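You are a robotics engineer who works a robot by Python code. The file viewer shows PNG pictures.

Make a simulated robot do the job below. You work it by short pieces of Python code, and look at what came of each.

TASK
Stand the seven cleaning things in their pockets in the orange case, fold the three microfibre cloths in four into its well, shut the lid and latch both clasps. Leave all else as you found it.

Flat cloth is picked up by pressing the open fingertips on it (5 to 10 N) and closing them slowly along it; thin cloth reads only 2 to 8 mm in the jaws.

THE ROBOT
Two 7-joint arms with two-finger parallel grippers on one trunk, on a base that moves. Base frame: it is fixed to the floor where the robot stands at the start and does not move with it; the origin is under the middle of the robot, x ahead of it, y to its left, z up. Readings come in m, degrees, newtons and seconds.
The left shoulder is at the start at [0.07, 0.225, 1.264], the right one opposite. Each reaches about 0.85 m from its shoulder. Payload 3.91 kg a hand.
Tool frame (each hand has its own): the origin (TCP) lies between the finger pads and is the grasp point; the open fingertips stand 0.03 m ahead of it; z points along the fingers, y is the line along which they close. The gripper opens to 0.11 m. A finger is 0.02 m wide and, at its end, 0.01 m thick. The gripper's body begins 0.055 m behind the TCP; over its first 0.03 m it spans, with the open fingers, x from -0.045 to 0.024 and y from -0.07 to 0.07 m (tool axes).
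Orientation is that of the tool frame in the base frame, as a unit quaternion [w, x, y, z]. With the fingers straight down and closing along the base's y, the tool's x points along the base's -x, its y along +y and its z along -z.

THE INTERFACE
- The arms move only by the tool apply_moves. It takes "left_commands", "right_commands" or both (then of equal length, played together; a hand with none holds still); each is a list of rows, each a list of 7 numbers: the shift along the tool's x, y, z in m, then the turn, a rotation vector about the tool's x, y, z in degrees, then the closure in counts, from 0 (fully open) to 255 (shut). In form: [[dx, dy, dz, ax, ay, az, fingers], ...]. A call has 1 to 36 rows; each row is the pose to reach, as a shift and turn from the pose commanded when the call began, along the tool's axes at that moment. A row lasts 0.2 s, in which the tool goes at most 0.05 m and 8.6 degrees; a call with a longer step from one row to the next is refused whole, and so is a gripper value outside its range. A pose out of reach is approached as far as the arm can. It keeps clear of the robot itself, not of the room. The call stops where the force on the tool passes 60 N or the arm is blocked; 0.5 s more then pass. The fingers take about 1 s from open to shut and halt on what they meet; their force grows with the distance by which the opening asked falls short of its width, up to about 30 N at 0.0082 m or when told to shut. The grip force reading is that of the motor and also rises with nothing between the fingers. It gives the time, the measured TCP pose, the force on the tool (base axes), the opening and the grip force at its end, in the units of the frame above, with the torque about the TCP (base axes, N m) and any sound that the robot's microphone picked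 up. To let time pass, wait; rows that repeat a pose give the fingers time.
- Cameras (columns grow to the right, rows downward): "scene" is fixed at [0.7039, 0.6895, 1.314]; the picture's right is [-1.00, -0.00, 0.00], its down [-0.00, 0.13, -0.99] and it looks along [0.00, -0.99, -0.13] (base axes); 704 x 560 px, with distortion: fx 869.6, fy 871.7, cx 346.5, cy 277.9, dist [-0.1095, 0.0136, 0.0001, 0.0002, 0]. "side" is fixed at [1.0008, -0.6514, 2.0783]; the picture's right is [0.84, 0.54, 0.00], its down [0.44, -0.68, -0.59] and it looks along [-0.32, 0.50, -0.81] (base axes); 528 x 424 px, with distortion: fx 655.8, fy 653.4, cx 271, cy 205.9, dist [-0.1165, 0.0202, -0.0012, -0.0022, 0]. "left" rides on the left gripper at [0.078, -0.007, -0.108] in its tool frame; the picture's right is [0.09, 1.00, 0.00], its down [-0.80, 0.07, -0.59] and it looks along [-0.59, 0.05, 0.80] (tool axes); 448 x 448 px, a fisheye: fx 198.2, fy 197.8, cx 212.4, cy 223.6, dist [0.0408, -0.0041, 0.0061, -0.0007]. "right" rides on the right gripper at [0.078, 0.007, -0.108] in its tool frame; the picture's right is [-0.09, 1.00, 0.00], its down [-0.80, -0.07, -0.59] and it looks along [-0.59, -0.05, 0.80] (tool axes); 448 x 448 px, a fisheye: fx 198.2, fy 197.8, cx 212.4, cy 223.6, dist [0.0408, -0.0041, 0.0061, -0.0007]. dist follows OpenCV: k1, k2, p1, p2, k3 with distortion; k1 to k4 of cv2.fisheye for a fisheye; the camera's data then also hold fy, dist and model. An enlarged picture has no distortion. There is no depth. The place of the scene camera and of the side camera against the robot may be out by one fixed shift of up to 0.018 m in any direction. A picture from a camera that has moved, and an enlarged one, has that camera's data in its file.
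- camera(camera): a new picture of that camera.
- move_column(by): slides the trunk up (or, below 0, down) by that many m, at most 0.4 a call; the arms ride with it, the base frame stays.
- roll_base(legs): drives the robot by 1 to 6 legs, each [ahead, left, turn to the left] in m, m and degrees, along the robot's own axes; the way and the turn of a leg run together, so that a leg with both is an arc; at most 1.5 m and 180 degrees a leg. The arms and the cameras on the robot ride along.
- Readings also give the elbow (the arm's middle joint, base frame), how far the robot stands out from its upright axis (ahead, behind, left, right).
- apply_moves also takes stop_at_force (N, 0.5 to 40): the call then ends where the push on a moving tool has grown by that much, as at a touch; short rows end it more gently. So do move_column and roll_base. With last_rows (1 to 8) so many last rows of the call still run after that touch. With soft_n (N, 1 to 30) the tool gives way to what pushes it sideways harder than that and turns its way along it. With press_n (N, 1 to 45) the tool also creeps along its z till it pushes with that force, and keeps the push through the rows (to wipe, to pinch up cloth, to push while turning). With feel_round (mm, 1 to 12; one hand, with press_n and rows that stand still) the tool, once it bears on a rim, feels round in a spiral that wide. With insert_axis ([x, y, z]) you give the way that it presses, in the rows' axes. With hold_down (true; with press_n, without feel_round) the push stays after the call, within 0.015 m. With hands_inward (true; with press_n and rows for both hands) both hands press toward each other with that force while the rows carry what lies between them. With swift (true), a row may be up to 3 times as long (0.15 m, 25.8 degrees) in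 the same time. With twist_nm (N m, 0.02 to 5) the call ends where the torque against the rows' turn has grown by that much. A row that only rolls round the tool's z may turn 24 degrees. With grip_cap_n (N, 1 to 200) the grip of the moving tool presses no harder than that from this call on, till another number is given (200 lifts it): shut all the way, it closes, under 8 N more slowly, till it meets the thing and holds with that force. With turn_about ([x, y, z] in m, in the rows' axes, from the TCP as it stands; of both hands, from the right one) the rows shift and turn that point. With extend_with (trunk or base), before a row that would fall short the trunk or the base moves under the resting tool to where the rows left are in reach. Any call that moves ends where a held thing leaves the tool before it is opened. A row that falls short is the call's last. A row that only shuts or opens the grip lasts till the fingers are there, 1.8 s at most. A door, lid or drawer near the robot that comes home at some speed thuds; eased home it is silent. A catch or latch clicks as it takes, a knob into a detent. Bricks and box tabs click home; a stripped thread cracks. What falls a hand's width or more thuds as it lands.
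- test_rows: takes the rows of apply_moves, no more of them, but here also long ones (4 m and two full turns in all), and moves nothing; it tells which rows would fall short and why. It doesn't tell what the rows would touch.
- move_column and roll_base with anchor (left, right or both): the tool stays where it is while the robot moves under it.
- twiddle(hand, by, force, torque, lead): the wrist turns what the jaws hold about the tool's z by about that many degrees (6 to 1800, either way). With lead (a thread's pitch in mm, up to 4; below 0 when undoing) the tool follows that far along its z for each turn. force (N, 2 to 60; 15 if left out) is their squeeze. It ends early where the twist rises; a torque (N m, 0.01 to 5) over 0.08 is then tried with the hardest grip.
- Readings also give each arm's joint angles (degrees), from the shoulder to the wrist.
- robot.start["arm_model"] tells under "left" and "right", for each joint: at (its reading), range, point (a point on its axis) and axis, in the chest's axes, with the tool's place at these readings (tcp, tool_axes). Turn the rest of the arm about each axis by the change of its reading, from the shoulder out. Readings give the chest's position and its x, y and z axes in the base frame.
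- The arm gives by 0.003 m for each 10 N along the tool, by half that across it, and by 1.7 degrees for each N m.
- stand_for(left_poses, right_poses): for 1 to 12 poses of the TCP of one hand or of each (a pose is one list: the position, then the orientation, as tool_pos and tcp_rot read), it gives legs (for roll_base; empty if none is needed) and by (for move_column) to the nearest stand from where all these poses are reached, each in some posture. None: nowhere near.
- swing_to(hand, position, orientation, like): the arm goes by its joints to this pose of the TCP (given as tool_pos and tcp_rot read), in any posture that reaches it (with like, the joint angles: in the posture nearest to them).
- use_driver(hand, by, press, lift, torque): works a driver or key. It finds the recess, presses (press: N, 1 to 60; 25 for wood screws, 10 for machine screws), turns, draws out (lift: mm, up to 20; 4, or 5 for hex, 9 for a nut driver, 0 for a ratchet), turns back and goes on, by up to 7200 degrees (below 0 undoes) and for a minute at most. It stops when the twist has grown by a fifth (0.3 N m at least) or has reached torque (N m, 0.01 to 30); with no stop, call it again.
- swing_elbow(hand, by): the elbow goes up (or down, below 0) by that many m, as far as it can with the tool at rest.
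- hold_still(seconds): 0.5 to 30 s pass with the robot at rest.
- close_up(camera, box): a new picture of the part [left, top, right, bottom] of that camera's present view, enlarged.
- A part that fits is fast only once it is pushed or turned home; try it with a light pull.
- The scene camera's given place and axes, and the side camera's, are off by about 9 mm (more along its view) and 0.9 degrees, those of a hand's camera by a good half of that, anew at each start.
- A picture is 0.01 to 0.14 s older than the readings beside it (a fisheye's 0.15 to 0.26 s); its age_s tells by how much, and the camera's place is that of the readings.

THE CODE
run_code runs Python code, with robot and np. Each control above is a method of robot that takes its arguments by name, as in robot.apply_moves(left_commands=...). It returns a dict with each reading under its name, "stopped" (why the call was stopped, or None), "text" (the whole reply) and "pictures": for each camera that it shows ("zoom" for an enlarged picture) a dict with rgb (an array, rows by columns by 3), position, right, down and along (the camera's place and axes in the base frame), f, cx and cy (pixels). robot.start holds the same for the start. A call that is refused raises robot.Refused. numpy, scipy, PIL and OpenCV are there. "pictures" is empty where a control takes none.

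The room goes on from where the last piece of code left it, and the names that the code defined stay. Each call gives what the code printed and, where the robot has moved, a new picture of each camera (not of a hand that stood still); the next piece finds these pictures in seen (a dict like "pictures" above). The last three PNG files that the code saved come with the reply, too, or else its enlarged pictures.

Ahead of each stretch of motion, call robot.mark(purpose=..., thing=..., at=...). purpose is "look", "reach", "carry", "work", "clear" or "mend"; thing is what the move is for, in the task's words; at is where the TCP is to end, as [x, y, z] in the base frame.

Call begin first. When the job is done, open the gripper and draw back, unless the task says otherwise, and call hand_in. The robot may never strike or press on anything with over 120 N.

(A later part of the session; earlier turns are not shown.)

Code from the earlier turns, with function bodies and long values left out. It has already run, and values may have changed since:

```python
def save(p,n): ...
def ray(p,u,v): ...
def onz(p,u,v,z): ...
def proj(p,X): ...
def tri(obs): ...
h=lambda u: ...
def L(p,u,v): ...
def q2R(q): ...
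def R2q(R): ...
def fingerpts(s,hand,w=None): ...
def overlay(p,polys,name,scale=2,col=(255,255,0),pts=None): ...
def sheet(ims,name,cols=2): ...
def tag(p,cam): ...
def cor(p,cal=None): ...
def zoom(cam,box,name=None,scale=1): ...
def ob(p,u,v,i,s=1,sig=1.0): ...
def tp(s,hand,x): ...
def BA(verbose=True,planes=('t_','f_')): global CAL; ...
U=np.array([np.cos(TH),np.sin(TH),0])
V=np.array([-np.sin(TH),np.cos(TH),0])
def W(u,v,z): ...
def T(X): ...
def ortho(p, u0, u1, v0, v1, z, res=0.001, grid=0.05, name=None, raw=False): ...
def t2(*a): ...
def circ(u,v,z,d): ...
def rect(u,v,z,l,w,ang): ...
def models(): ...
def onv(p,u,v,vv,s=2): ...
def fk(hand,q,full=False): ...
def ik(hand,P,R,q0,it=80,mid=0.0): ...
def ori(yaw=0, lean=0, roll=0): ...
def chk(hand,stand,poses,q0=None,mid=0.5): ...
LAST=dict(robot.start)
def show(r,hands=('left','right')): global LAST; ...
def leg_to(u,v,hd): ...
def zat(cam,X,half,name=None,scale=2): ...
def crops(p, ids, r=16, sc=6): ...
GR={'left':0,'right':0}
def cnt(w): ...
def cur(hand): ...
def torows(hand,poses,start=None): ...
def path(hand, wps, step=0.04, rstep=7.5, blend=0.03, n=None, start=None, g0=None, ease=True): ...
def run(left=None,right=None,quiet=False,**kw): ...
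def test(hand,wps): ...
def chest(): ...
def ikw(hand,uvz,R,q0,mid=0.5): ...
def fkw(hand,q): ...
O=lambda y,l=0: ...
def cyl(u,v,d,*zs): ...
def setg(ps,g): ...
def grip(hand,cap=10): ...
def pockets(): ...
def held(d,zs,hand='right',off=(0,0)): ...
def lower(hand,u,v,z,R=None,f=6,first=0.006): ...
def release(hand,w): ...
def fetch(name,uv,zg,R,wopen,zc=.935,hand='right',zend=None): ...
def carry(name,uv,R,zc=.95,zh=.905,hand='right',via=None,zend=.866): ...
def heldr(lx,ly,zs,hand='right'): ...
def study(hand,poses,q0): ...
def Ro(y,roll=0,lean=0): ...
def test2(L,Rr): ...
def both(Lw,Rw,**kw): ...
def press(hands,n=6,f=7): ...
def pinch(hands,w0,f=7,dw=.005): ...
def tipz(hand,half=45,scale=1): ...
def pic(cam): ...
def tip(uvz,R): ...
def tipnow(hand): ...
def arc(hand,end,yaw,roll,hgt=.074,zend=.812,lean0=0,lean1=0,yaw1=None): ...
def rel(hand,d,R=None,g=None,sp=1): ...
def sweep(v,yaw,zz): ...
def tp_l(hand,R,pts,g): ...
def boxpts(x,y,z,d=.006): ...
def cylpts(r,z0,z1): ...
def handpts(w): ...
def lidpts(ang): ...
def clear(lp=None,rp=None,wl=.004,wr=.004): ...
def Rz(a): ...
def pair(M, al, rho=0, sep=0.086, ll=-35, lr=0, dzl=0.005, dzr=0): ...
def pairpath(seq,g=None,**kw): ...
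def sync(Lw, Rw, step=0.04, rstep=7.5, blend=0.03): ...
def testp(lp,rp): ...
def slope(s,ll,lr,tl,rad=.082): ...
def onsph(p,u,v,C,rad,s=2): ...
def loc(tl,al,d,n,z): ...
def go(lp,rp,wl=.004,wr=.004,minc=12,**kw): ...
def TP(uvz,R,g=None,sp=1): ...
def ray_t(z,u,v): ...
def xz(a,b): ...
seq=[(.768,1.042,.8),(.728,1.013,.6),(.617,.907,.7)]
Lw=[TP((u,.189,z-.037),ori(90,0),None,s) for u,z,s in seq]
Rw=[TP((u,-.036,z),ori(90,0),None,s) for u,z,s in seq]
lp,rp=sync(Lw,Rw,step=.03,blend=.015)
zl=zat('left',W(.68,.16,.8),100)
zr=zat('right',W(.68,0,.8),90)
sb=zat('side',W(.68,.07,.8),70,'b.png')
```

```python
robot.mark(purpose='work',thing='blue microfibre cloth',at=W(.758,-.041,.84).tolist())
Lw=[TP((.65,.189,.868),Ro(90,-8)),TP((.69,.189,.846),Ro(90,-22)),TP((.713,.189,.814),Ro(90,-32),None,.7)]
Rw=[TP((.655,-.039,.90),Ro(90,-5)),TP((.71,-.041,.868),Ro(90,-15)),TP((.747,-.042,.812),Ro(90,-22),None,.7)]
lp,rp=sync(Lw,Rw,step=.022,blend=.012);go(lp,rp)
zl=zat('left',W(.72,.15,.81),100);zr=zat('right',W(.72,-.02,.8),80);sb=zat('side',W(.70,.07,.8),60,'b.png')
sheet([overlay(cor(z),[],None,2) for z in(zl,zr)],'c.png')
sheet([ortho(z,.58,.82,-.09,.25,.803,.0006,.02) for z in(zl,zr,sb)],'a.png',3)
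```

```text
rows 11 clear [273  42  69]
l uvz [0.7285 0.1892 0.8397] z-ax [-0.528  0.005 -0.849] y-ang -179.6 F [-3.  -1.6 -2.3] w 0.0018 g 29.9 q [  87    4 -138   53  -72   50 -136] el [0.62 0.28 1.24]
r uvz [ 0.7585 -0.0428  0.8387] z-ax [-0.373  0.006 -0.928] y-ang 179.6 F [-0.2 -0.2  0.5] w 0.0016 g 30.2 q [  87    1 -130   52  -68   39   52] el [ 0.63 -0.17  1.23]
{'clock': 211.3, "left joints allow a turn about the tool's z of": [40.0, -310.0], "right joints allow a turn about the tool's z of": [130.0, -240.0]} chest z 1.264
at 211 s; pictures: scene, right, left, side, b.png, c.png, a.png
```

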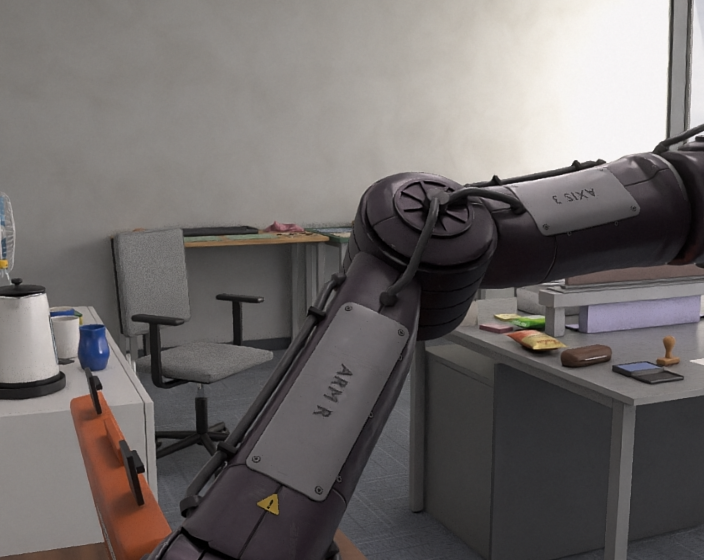

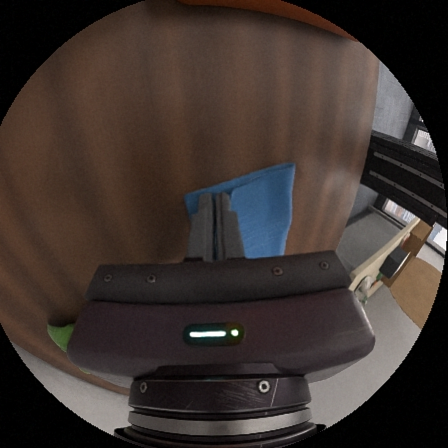

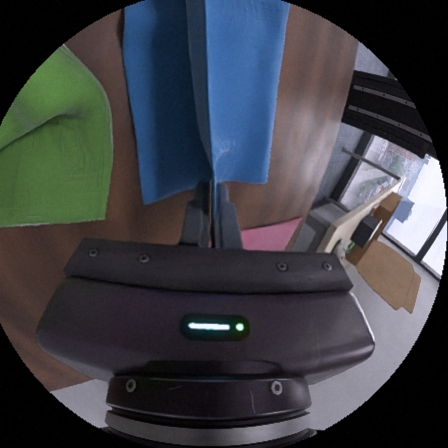

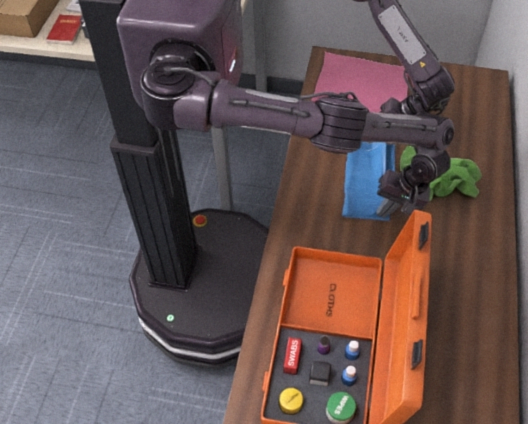

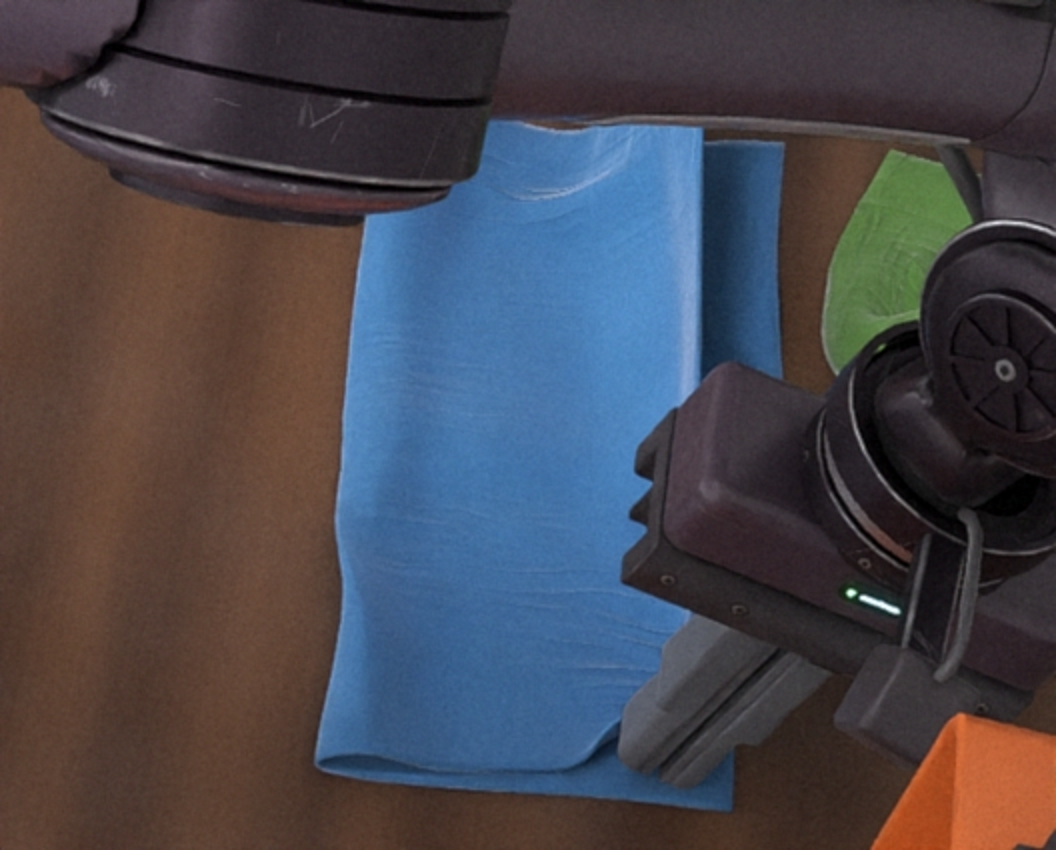

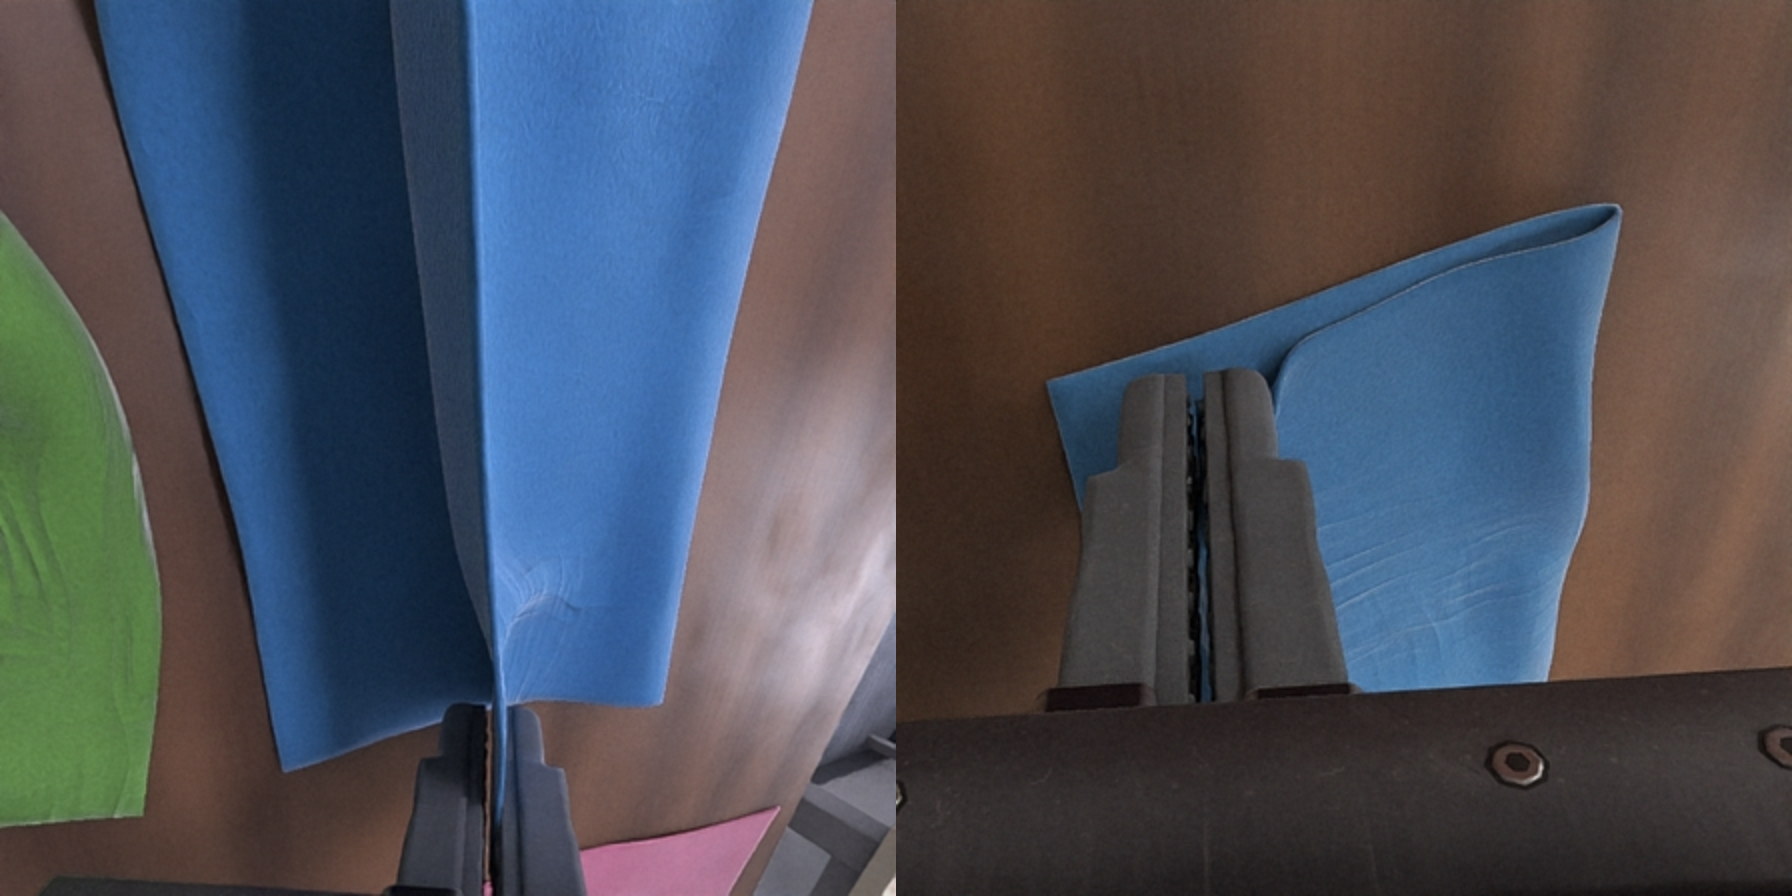

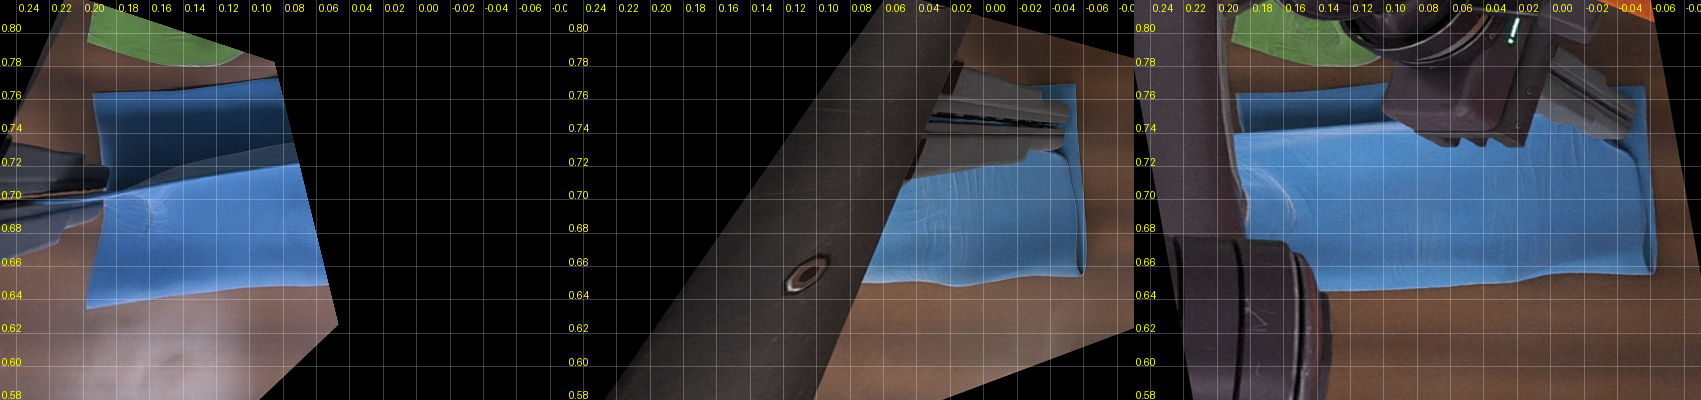

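```python
Lw=[TP((.718,.189,.82),Ro(90,-32)),TP((.722,.189,.815),Ro(90,-32))]
Rw=[TP((.733,-.042,.83),Ro(90,-22)),TP((.731,-.042,.813),Ro(90,-22))]
lp,rp=sync(Lw,Rw,step=.008,blend=.004);go(lp,rp)
zl=zat('left',W(.72,.15,.81),100);zr=zat('right',W(.72,-.02,.8),80);sb=zat('side',W(.70,.07,.8),60,'b.png')
sheet([ortho(z,.58,.82,-.09,.25,.803,.0006,.02) for z in(zl,zr,sb)],'a.png',3)
```

```text
rows 6 clear [273  41  65]
l uvz [0.7384 0.1897 0.8406] z-ax [-0.532 -0.002 -0.847] y-ang -180.0 F [-0.4 -1.3 -2.1] w 0.0018 g 30.6 q [  87    2 -141   48  -72   54 -138] el [0.62 0.26 1.23]
r uvz [ 0.7418 -0.0419  0.841 ] z-ax [-0.378 -0.004 -0.926] y-ang 179.9 F [ 0.3 -0.6  0.2] w 0.0016 g 29.9 q [  88    4 -128   58  -69   35   55] el [ 0.63 -0.19  1.24]
{'clock': 212.9, "left joints allow a turn about the tool's z of": [40.0, -320.0], "right joints allow a turn about the tool's z of": [130.0, -240.0]} chest z 1.264
at 213 s; pictures: scene, right, left, side, b.png, a.png
```

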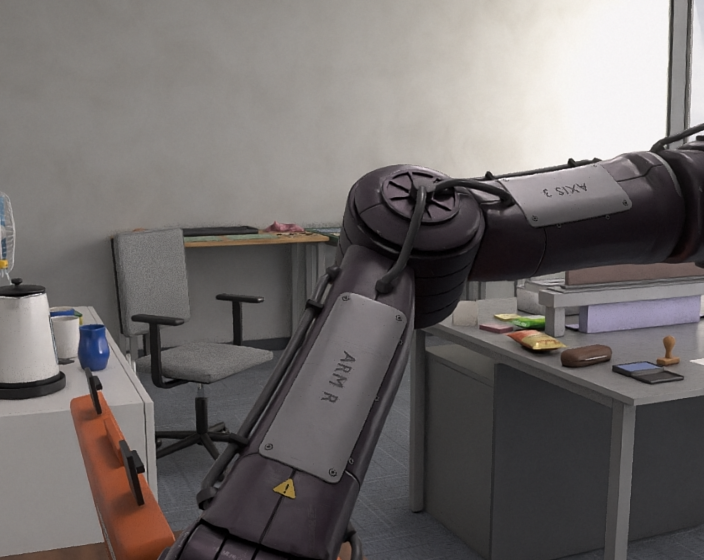

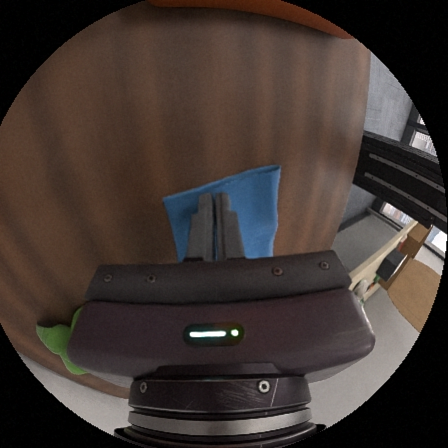

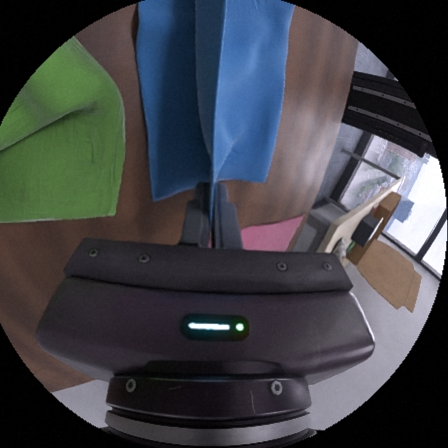

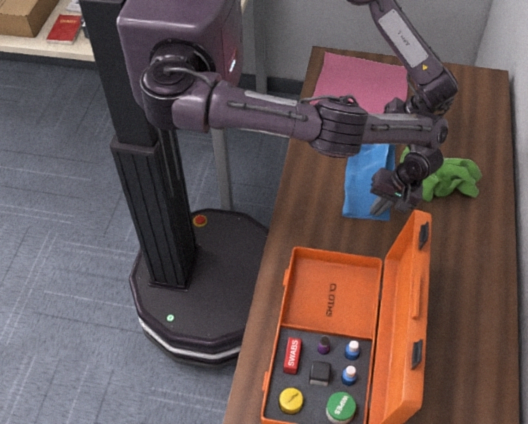

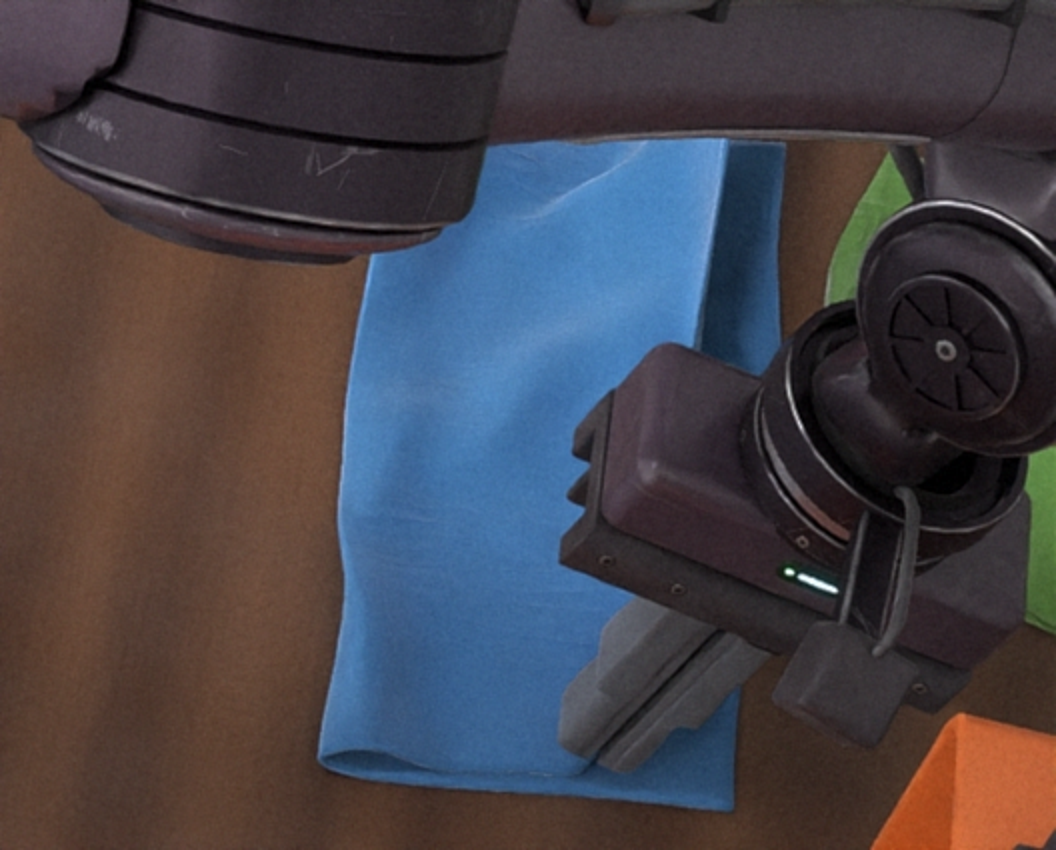

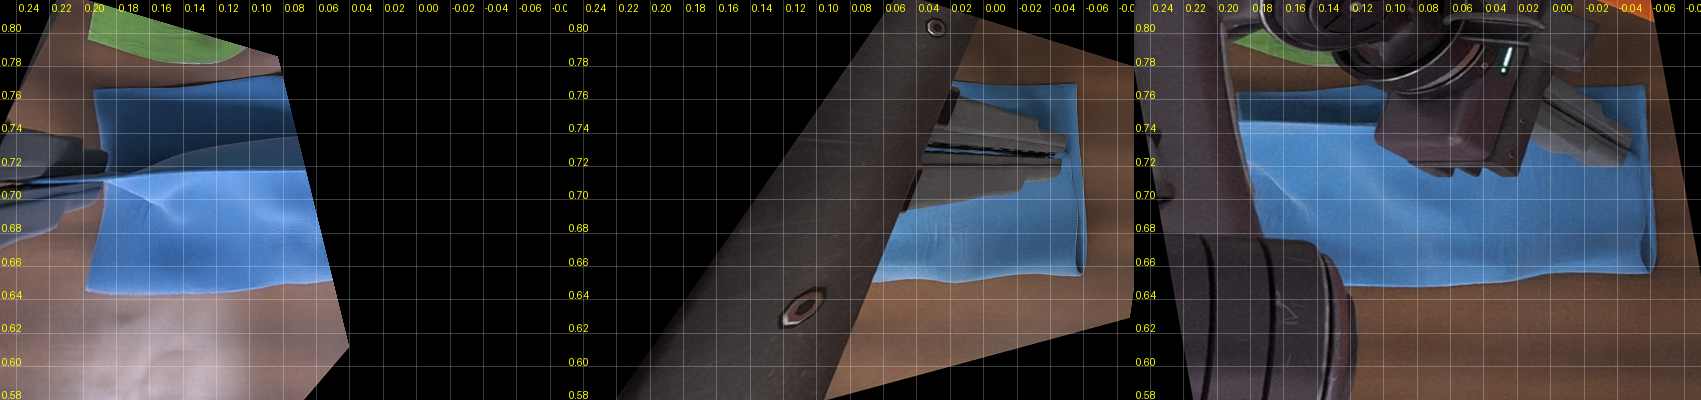

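```python
robot.mark(purpose='clear',thing='blue microfibre cloth',at=W(.775,-.04,.88).tolist())
g=cnt(.015)
lp0=[(cur('left')[0]+[0,0,.001*k],cur('left')[1],g) for k in(1,2,3)];rp0=[(cur('right')[0]+[0,0,.0005*k],cur('right')[1],g) for k in(1,2,3)]
GR['left']=GR['right']=g
Lw=[TP((.728,.189,.818),Ro(90,-31)),TP((.752,.189,.816),Ro(90,-20)),TP((.778,.189,.817),Ro(90,-10)),TP((.778,.189,.86),Ro(90,0),None,2)]
Rw=[TP((.736,-.042,.814),Ro(90,-21)),TP((.758,-.044,.812),Ro(90,-14)),TP((.781,-.046,.813),Ro(90,-7)),TP((.778,-.04,.86),Ro(90,0),None,2)]
lp,rp=sync(Lw,Rw,step=.011,blend=.006);go(lp0+lp,rp0+rp,.015,.015)
zl=zat('left',W(.72,.13,.81),100);zr=zat('right',W(.72,.0,.8),90);sb=zat('side',W(.70,.07,.8),60,'b.png')
sheet([ortho(z,.58,.82,-.09,.25,.803,.0006,.02) for z in(zl,zr,sb)],'a.png',3)
```

```text
rows 11 clear [273  38  63]
l uvz [0.7776 0.1891 0.8904] z-ax [ 0.002  0.001 -1.   ] y-ang 179.9 F [-1.4 -0.5 -2.1] w 0.015 g 0.1 q [  98   25 -123   86  -61    9 -120] el [0.6  0.38 1.29]
r uvz [ 0.7785 -0.0395  0.8905] z-ax [-0.001  0.002 -1.   ] y-ang -179.8 F [ 0.3 -0.9 -0.7] w 0.0145 g 0.1 q [  97   15 -122   81  -61   11   67] el [ 0.62 -0.25  1.29]
{'clock': 216.7, "left joints allow a turn about the tool's z of": [60.0, -300.0], "right joints allow a turn about the tool's z of": [120.0, -250.0]} chest z 1.2634
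at 217 s; pictures: scene, right, left, side, b.png, a.png
```

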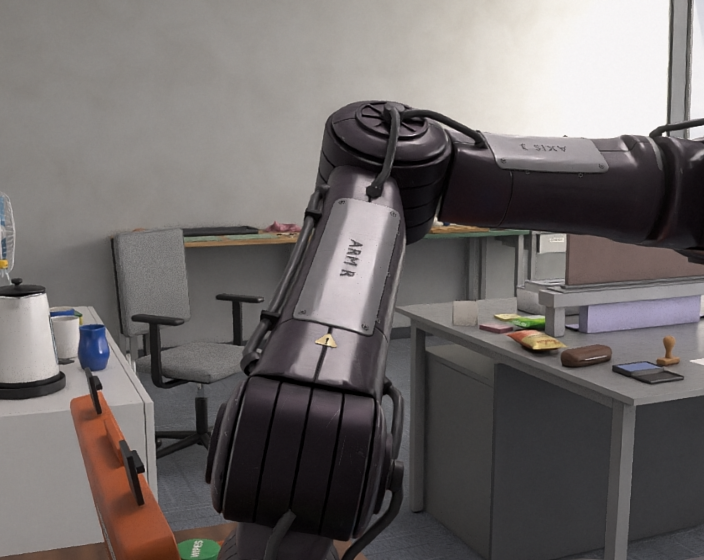

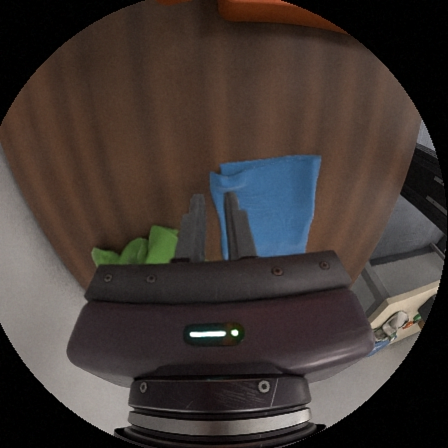

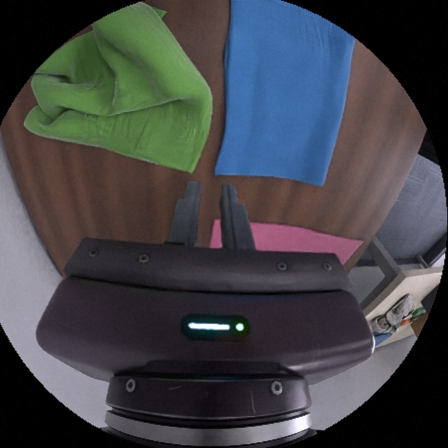

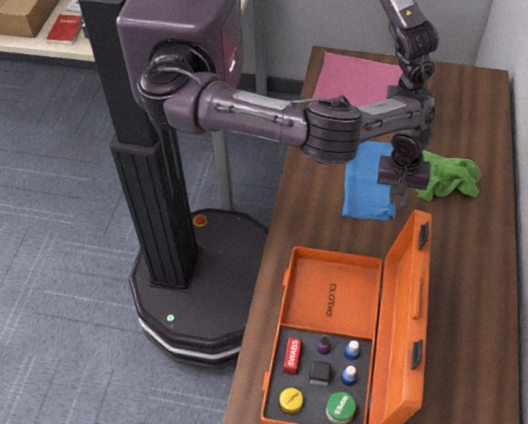

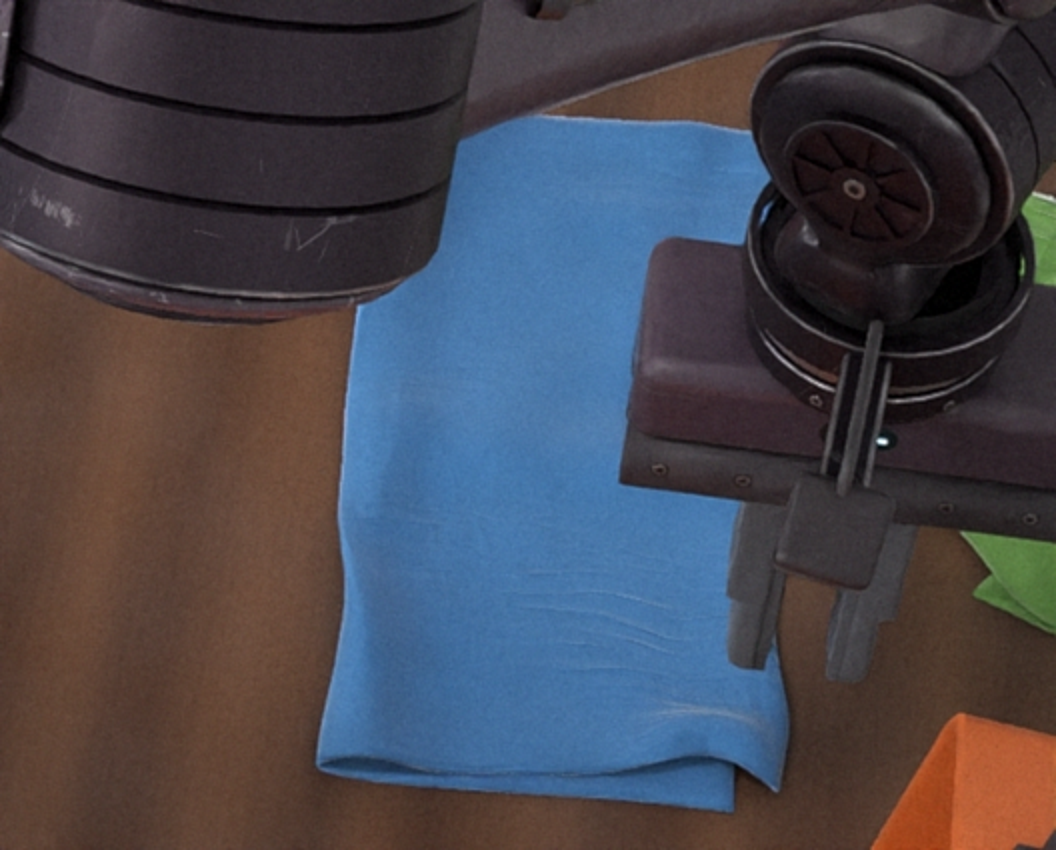

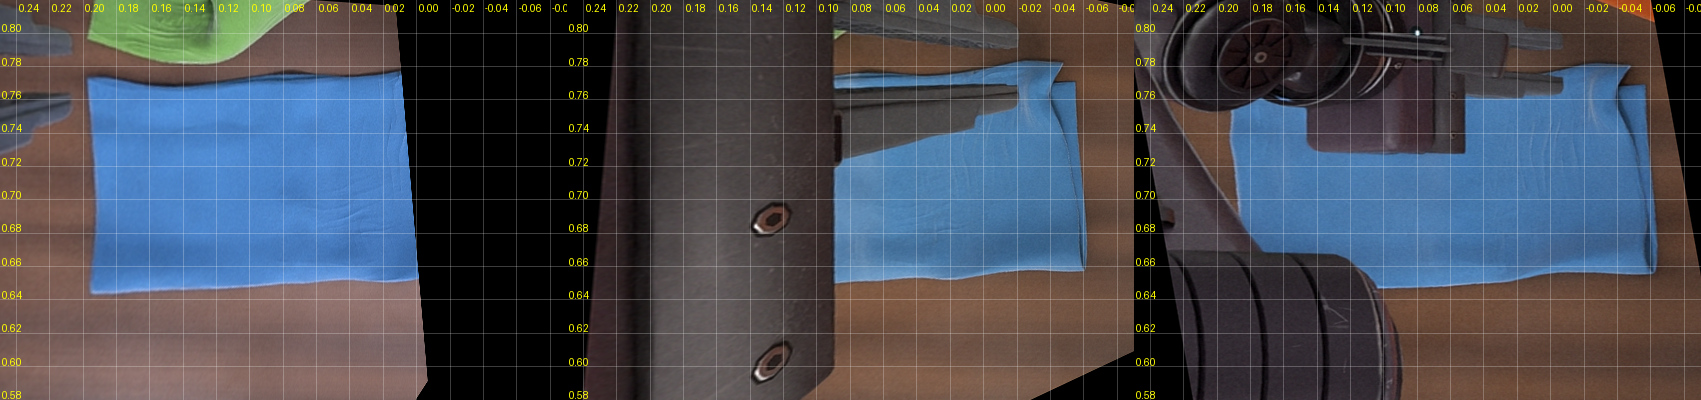

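```python
def ridge(name,M,al,sep,w0=.05,via=None,lr=3):
    a,b=pair((*M,.803),al,0,sep=sep,lr=lr);g=cnt(w0)
    d=T(Rz(al)@U);n=T(Rz(al)@V)
    Lw=[(a[0]-.02*d+.05*n+[0,0,.06],ori(180+al-25,-27),g),(a[0]-.005*d+[0,0,.03],a[1],None),(a[0]+[0,0,.003],a[1],None,.4)]
    Rw=[(b[0]+.005*d-.04*n+[0,0,.06],ori(180+al-25,2),g),(b[0]+.002*d+[0,0,.03],b[1],None),(b[0]+[0,0,.003],b[1],None,.4)]
    if via: Lw=via[0]+Lw;Rw=via[1]+Rw
    robot.mark(purpose='reach',thing=name,at=W(*b[0]).tolist())
    lp,rp=sync(Lw,Rw);go(lp,rp,w0,w0)
    press(['left','right'],4,7)
    robot.mark(purpose='work',thing=name,at=LAST['right_tool_pos'])
    pinch(['left','right'],w0,7,.013)
    print(tipnow('left'),tipnow('right'))
    sheet([tipz('left',60),tipz('right',32)],'a.png')
    zat('side',W(*M,.8),60,'b.png')
ridge('blue microfibre cloth',(.713,.0655),1,.096)
```

```text
rows 16 clear [190  48  35]
l uvz [0.6479 0.0644 0.8359] z-ax [ 0.572  0.009 -0.82 ] y-ang -88.9 F [-1.  -0.7  1. ] w 0.0499 g 0.1 q [  72   13 -113  107  -73  -60    7] el [0.6  0.32 1.16]
r uvz [0.7617 0.0661 0.8359] z-ax [-0.053 -0.002 -0.999] y-ang -89.2 F [ 0.5 -0.4  0.8] w 0.0497 g 0.0 q [  89   -6 -127   63  -57   18  -18] el [ 0.62 -0.14  1.25]
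{'clock': 220.5, "left joints allow a turn about the tool's z of": [160.0, -360.0], "right joints allow a turn about the tool's z of": [210.0, -170.0]} chest z 1.2629
l uvz [0.6505 0.0646 0.832 ] z-ax [ 0.574  0.009 -0.819] y-ang -88.9 F [-3.1  0.1  4.9] w 0.0499 g 0.0 q [  72   14 -114  107  -70  -60    5] el [0.6  0.32 1.17]
r uvz [0.7622 0.0667 0.8328] z-ax [-0.051 -0.003 -0.999] y-ang -89.2 F [-0.8 -1.4  6. ] w 0.0497 g 0.1 q [  89   -6 -127   62  -57   18  -18] el [ 0.62 -0.13  1.25]
{'clock': 221.7, "left joints allow a turn about the tool's z of": [210.0, -360.0], "right joints allow a turn about the tool's z of": [210.0, -170.0]} chest z 1.2631
l uvz [0.6526 0.0644 0.832 ] z-ax [ 0.577  0.005 -0.817] y-ang -89.2 F [-0.6 -0.9  4. ] w 0.0037 g 9.2 q [  73   14 -114  107  -69  -60    4] el [0.6  0.32 1.17]
r uvz [0.7623 0.067  0.8326] z-ax [-0.048  0.005 -0.999] y-ang -88.8 F [-0.9  0.5  9.3] w 0.0092 g 29.8 q [  89   -6 -127   62  -57   18  -18] el [ 0.62 -0.14  1.24]
{'clock': 230.5, "left joints allow a turn about the tool's z of": [210.0, -360.0], "right joints allow a turn about the tool's z of": [210.0, -170.0]} chest z 1.2629
[0.6699 0.0646 0.8075] [0.7609 0.0672 0.8026]
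at 231 s; pictures: scene, right, left, side, a.png, b.png
```

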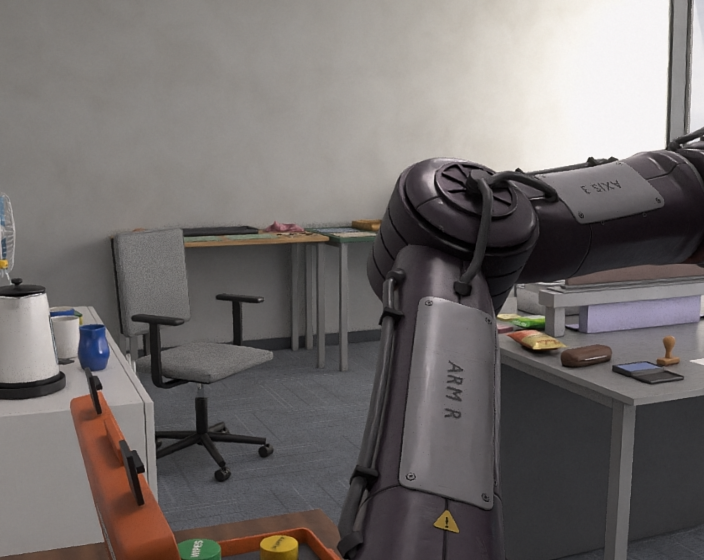

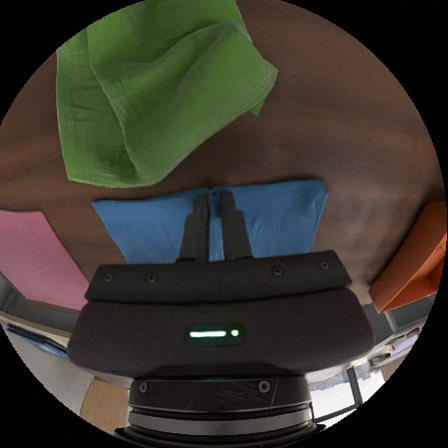

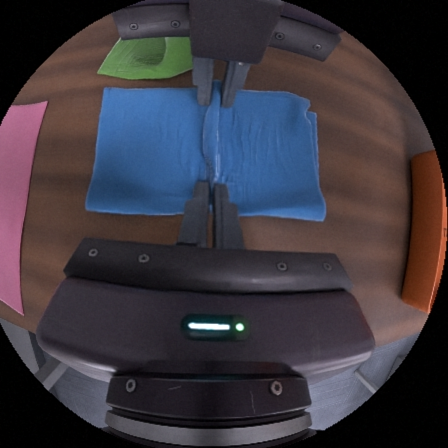

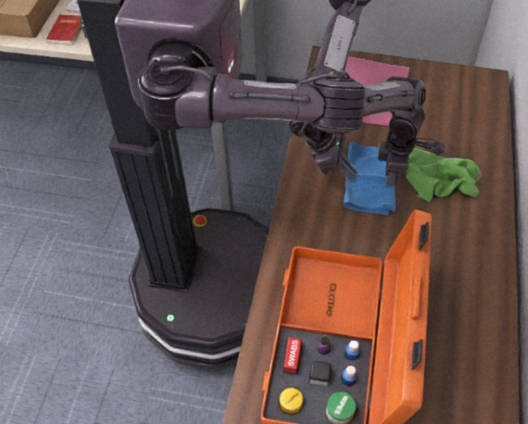

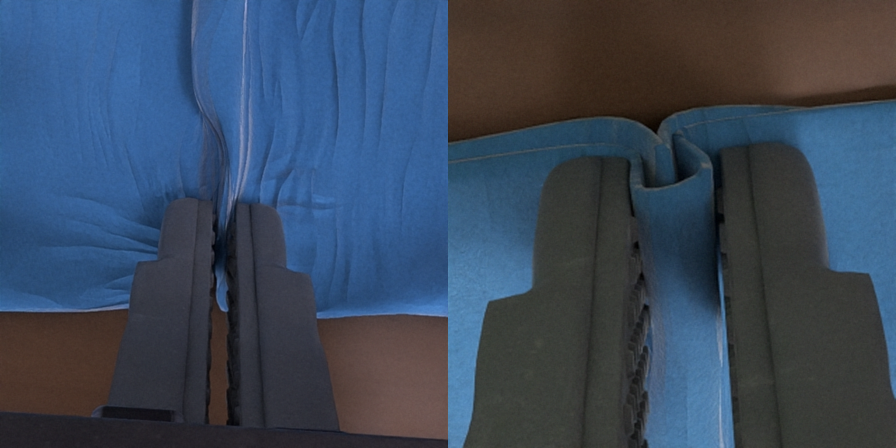

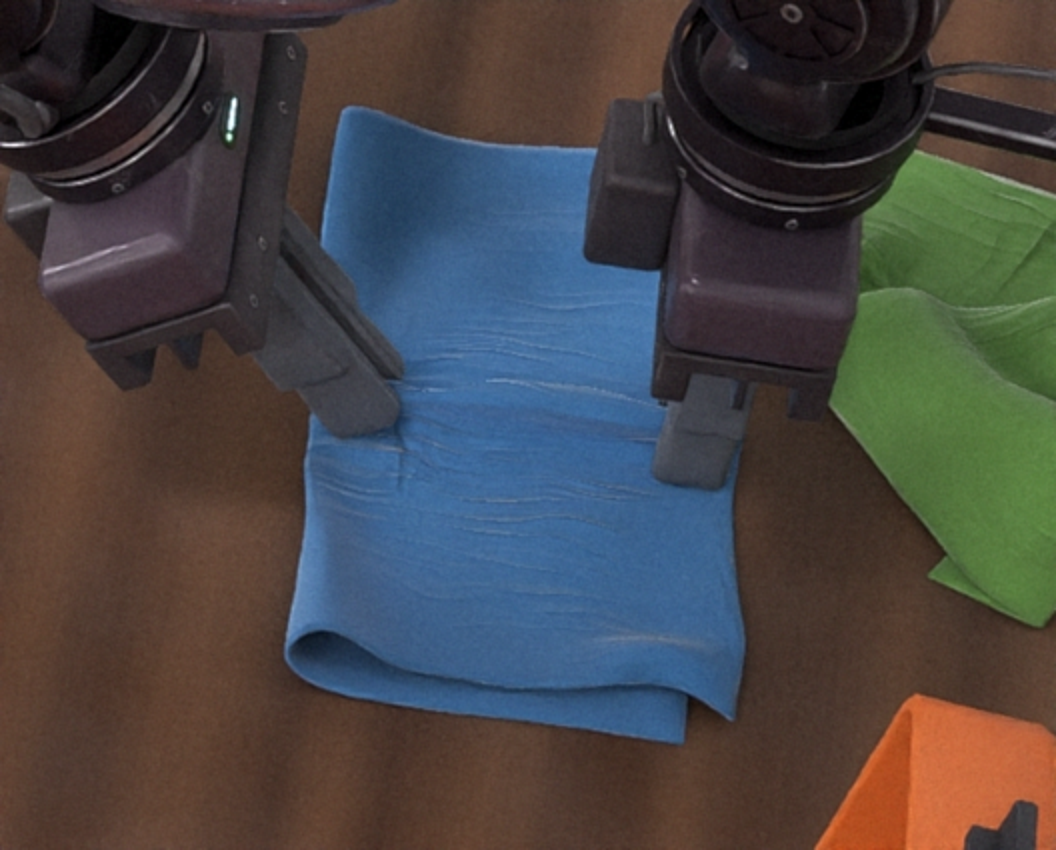

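```python
def repinch(dv,w=.028,al=0):
    n=Rz(al)@V;g=cnt(w);P={}
    for hd in('left','right'):
        p,R=cur(hd);P[hd]=[(p+[0,0,.005],R,255),(p+[0,0,.006],R,g),(p+[0,0,.006]+n*dv*.5,R,g),(p+[0,0,.006]+n*dv,R,g),(p+[0,0,.006]+n*dv,R,g),(p+[0,0,.004]+n*dv,R,g)]
    P['left']=[(p-.002*(Rz(al)@U),R,g_) for p,R,g_ in P['left']]
    run(P['left'],P['right'])
    z0=tipz('right',32)
    press(['left','right'],3,7)
    pinch(['left','right'],w,7,.013)
    print(tipnow('left'),tipnow('right'))
    sheet([z0,tipz('left',60),tipz('right',32)],'a.png',3)
robot.mark(purpose='mend',thing='blue microfibre cloth',at=W(.762,.073,.833).tolist())
repinch(.006,.028,1)
```

```text
l uvz [0.6499 0.0701 0.8335] z-ax [ 0.568  0.006 -0.823] y-ang -89.3 F [-1.8 -1.2 -0.6] w 0.0276 g 0.1 q [  73   15 -114  108  -70  -60    4] el [0.6  0.33 1.17]
r uvz [0.7621 0.0728 0.8335] z-ax [-0.053 -0.002 -0.999] y-ang -88.8 F [ 0.  -0.2  0.1] w 0.0281 g 0.0 q [  89   -7 -127   61  -58   18  -18] el [ 0.62 -0.13  1.24]
{'clock': 232.8, "left joints allow a turn about the tool's z of": [210.0, -360.0], "right joints allow a turn about the tool's z of": [210.0, -170.0]} chest z 1.2629
l uvz [0.6516 0.0695 0.8319] z-ax [ 0.57   0.006 -0.821] y-ang -89.3 F [-2.9  0.3  6.7] w 0.0276 g 0.0 q [  73   15 -115  107  -68  -59    3] el [0.6  0.33 1.17]
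r uvz [0.762  0.0727 0.8326] z-ax [-0.051 -0.003 -0.999] y-ang -88.8 F [-0.7 -0.7  7. ] w 0.0281 g 0.0 q [  88   -7 -127   60  -58   18  -18] el [ 0.62 -0.13  1.24]
{'clock': 233.6, "left joints allow a turn about the tool's z of": [200.0, -360.0], "right joints allow a turn about the tool's z of": [220.0, -170.0]} chest z 1.2632
l uvz [0.6529 0.0696 0.832 ] z-ax [ 0.576  0.008 -0.818] y-ang -89.0 F [-2.4  2.1  7. ] w 0.0046 g 6.4 q [  73   15 -114  107  -68  -60    3] el [0.6  0.33 1.17]
r uvz [0.762  0.0719 0.8326] z-ax [-0.045  0.    -0.999] y-ang -88.9 F [ 0.3 -2.   7.6] w 0.0037 g 29.7 q [  88   -7 -126   61  -57   17  -18] el [ 0.62 -0.13  1.24]
{'clock': 240.0, "left joints allow a turn about the tool's z of": [200.0, -360.0], "right joints allow a turn about the tool's z of": [220.0, -170.0]} chest z 1.2629
[0.6702 0.0698 0.8075] [0.7607 0.0719 0.8026]
at 240 s; pictures: scene, right, left, side, a.png
```

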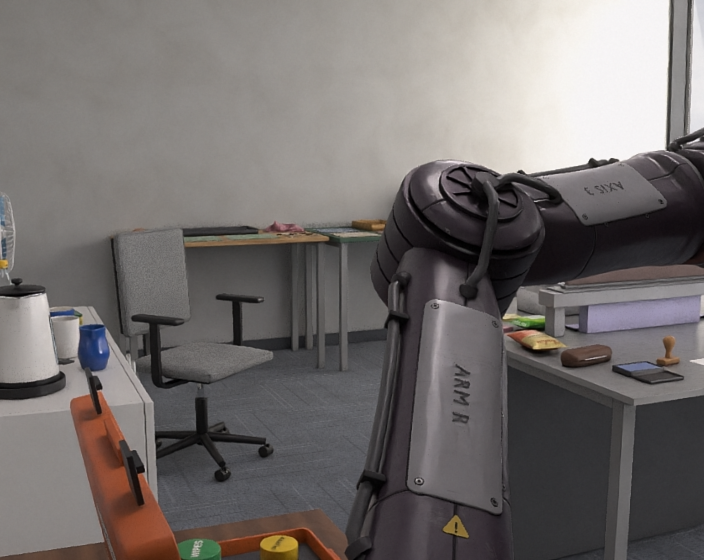

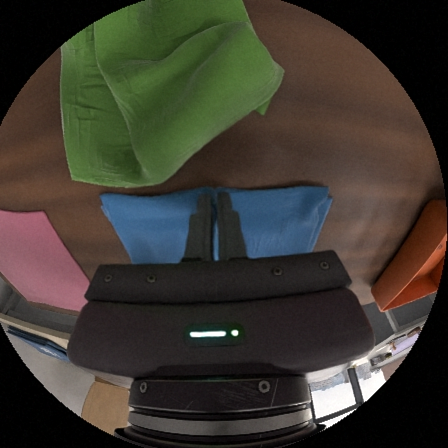

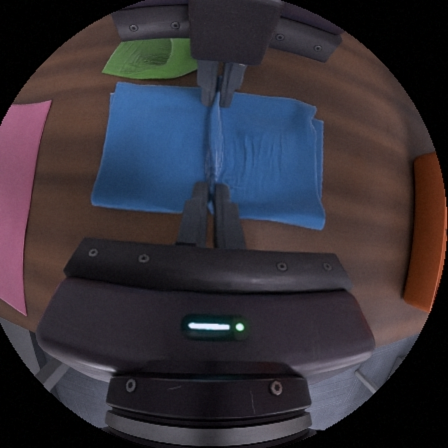

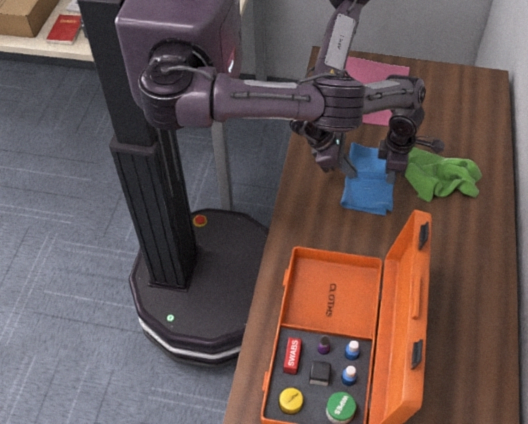

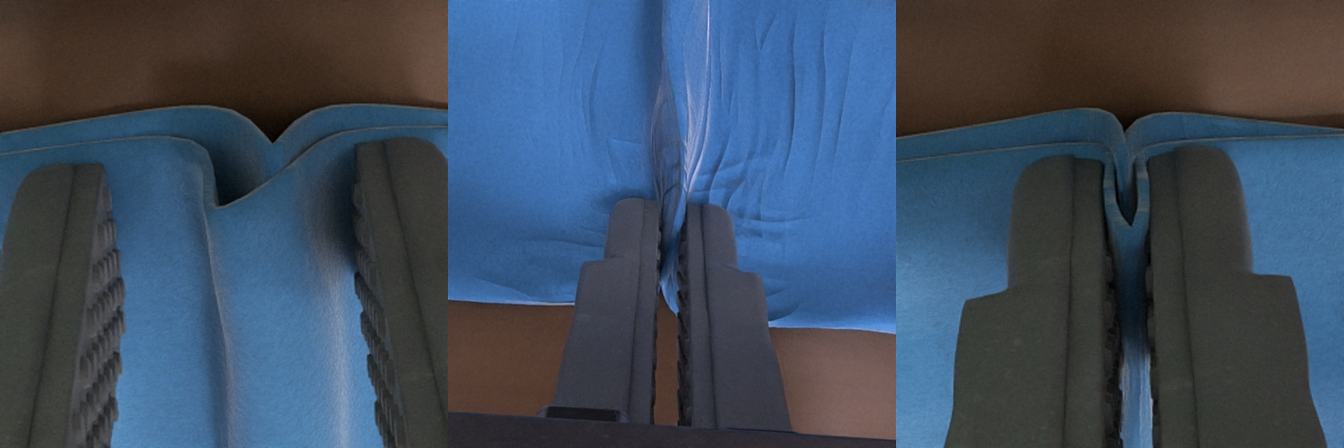

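```python
PKW=dict(sep=.092,lr=3)
M1=(.7155,.071)
robot.mark(purpose='work',thing='blue microfibre cloth',at=W(.76,.07,.96).tolist())
lp,rp=pairpath([((*M1,.845),1.2,0,.5)],**PKW);go(lp,rp)
sheet([tipz('left',90),tipz('right',60)],'a.png')
sb=zat('side',W(.71,.07,.82),55,'b.png')
```

```text
rows 4 clear [196 198  30]
l uvz [0.6522 0.0701 0.8725] z-ax [ 0.57   0.007 -0.821] y-ang -89.1 F [-1.  -0.7 -2.6] w 0.0037 g 2.7 q [  79   13 -114  113  -79  -54   15] el [0.61 0.32 1.2 ]
r uvz [0.7627 0.0727 0.8726] z-ax [-0.062 -0.003 -0.998] y-ang -88.9 F [-0.8 -0.3 -0.5] w 0.0037 g 30.3 q [  93   -5 -124   65  -61   20  -18] el [ 0.62 -0.14  1.27]
{'clock': 241.2, "left joints allow a turn about the tool's z of": [200.0, -160.0], "right joints allow a turn about the tool's z of": [210.0, -170.0]} chest z 1.2619
at 241 s; pictures: scene, right, left, side, a.png, b.png
```

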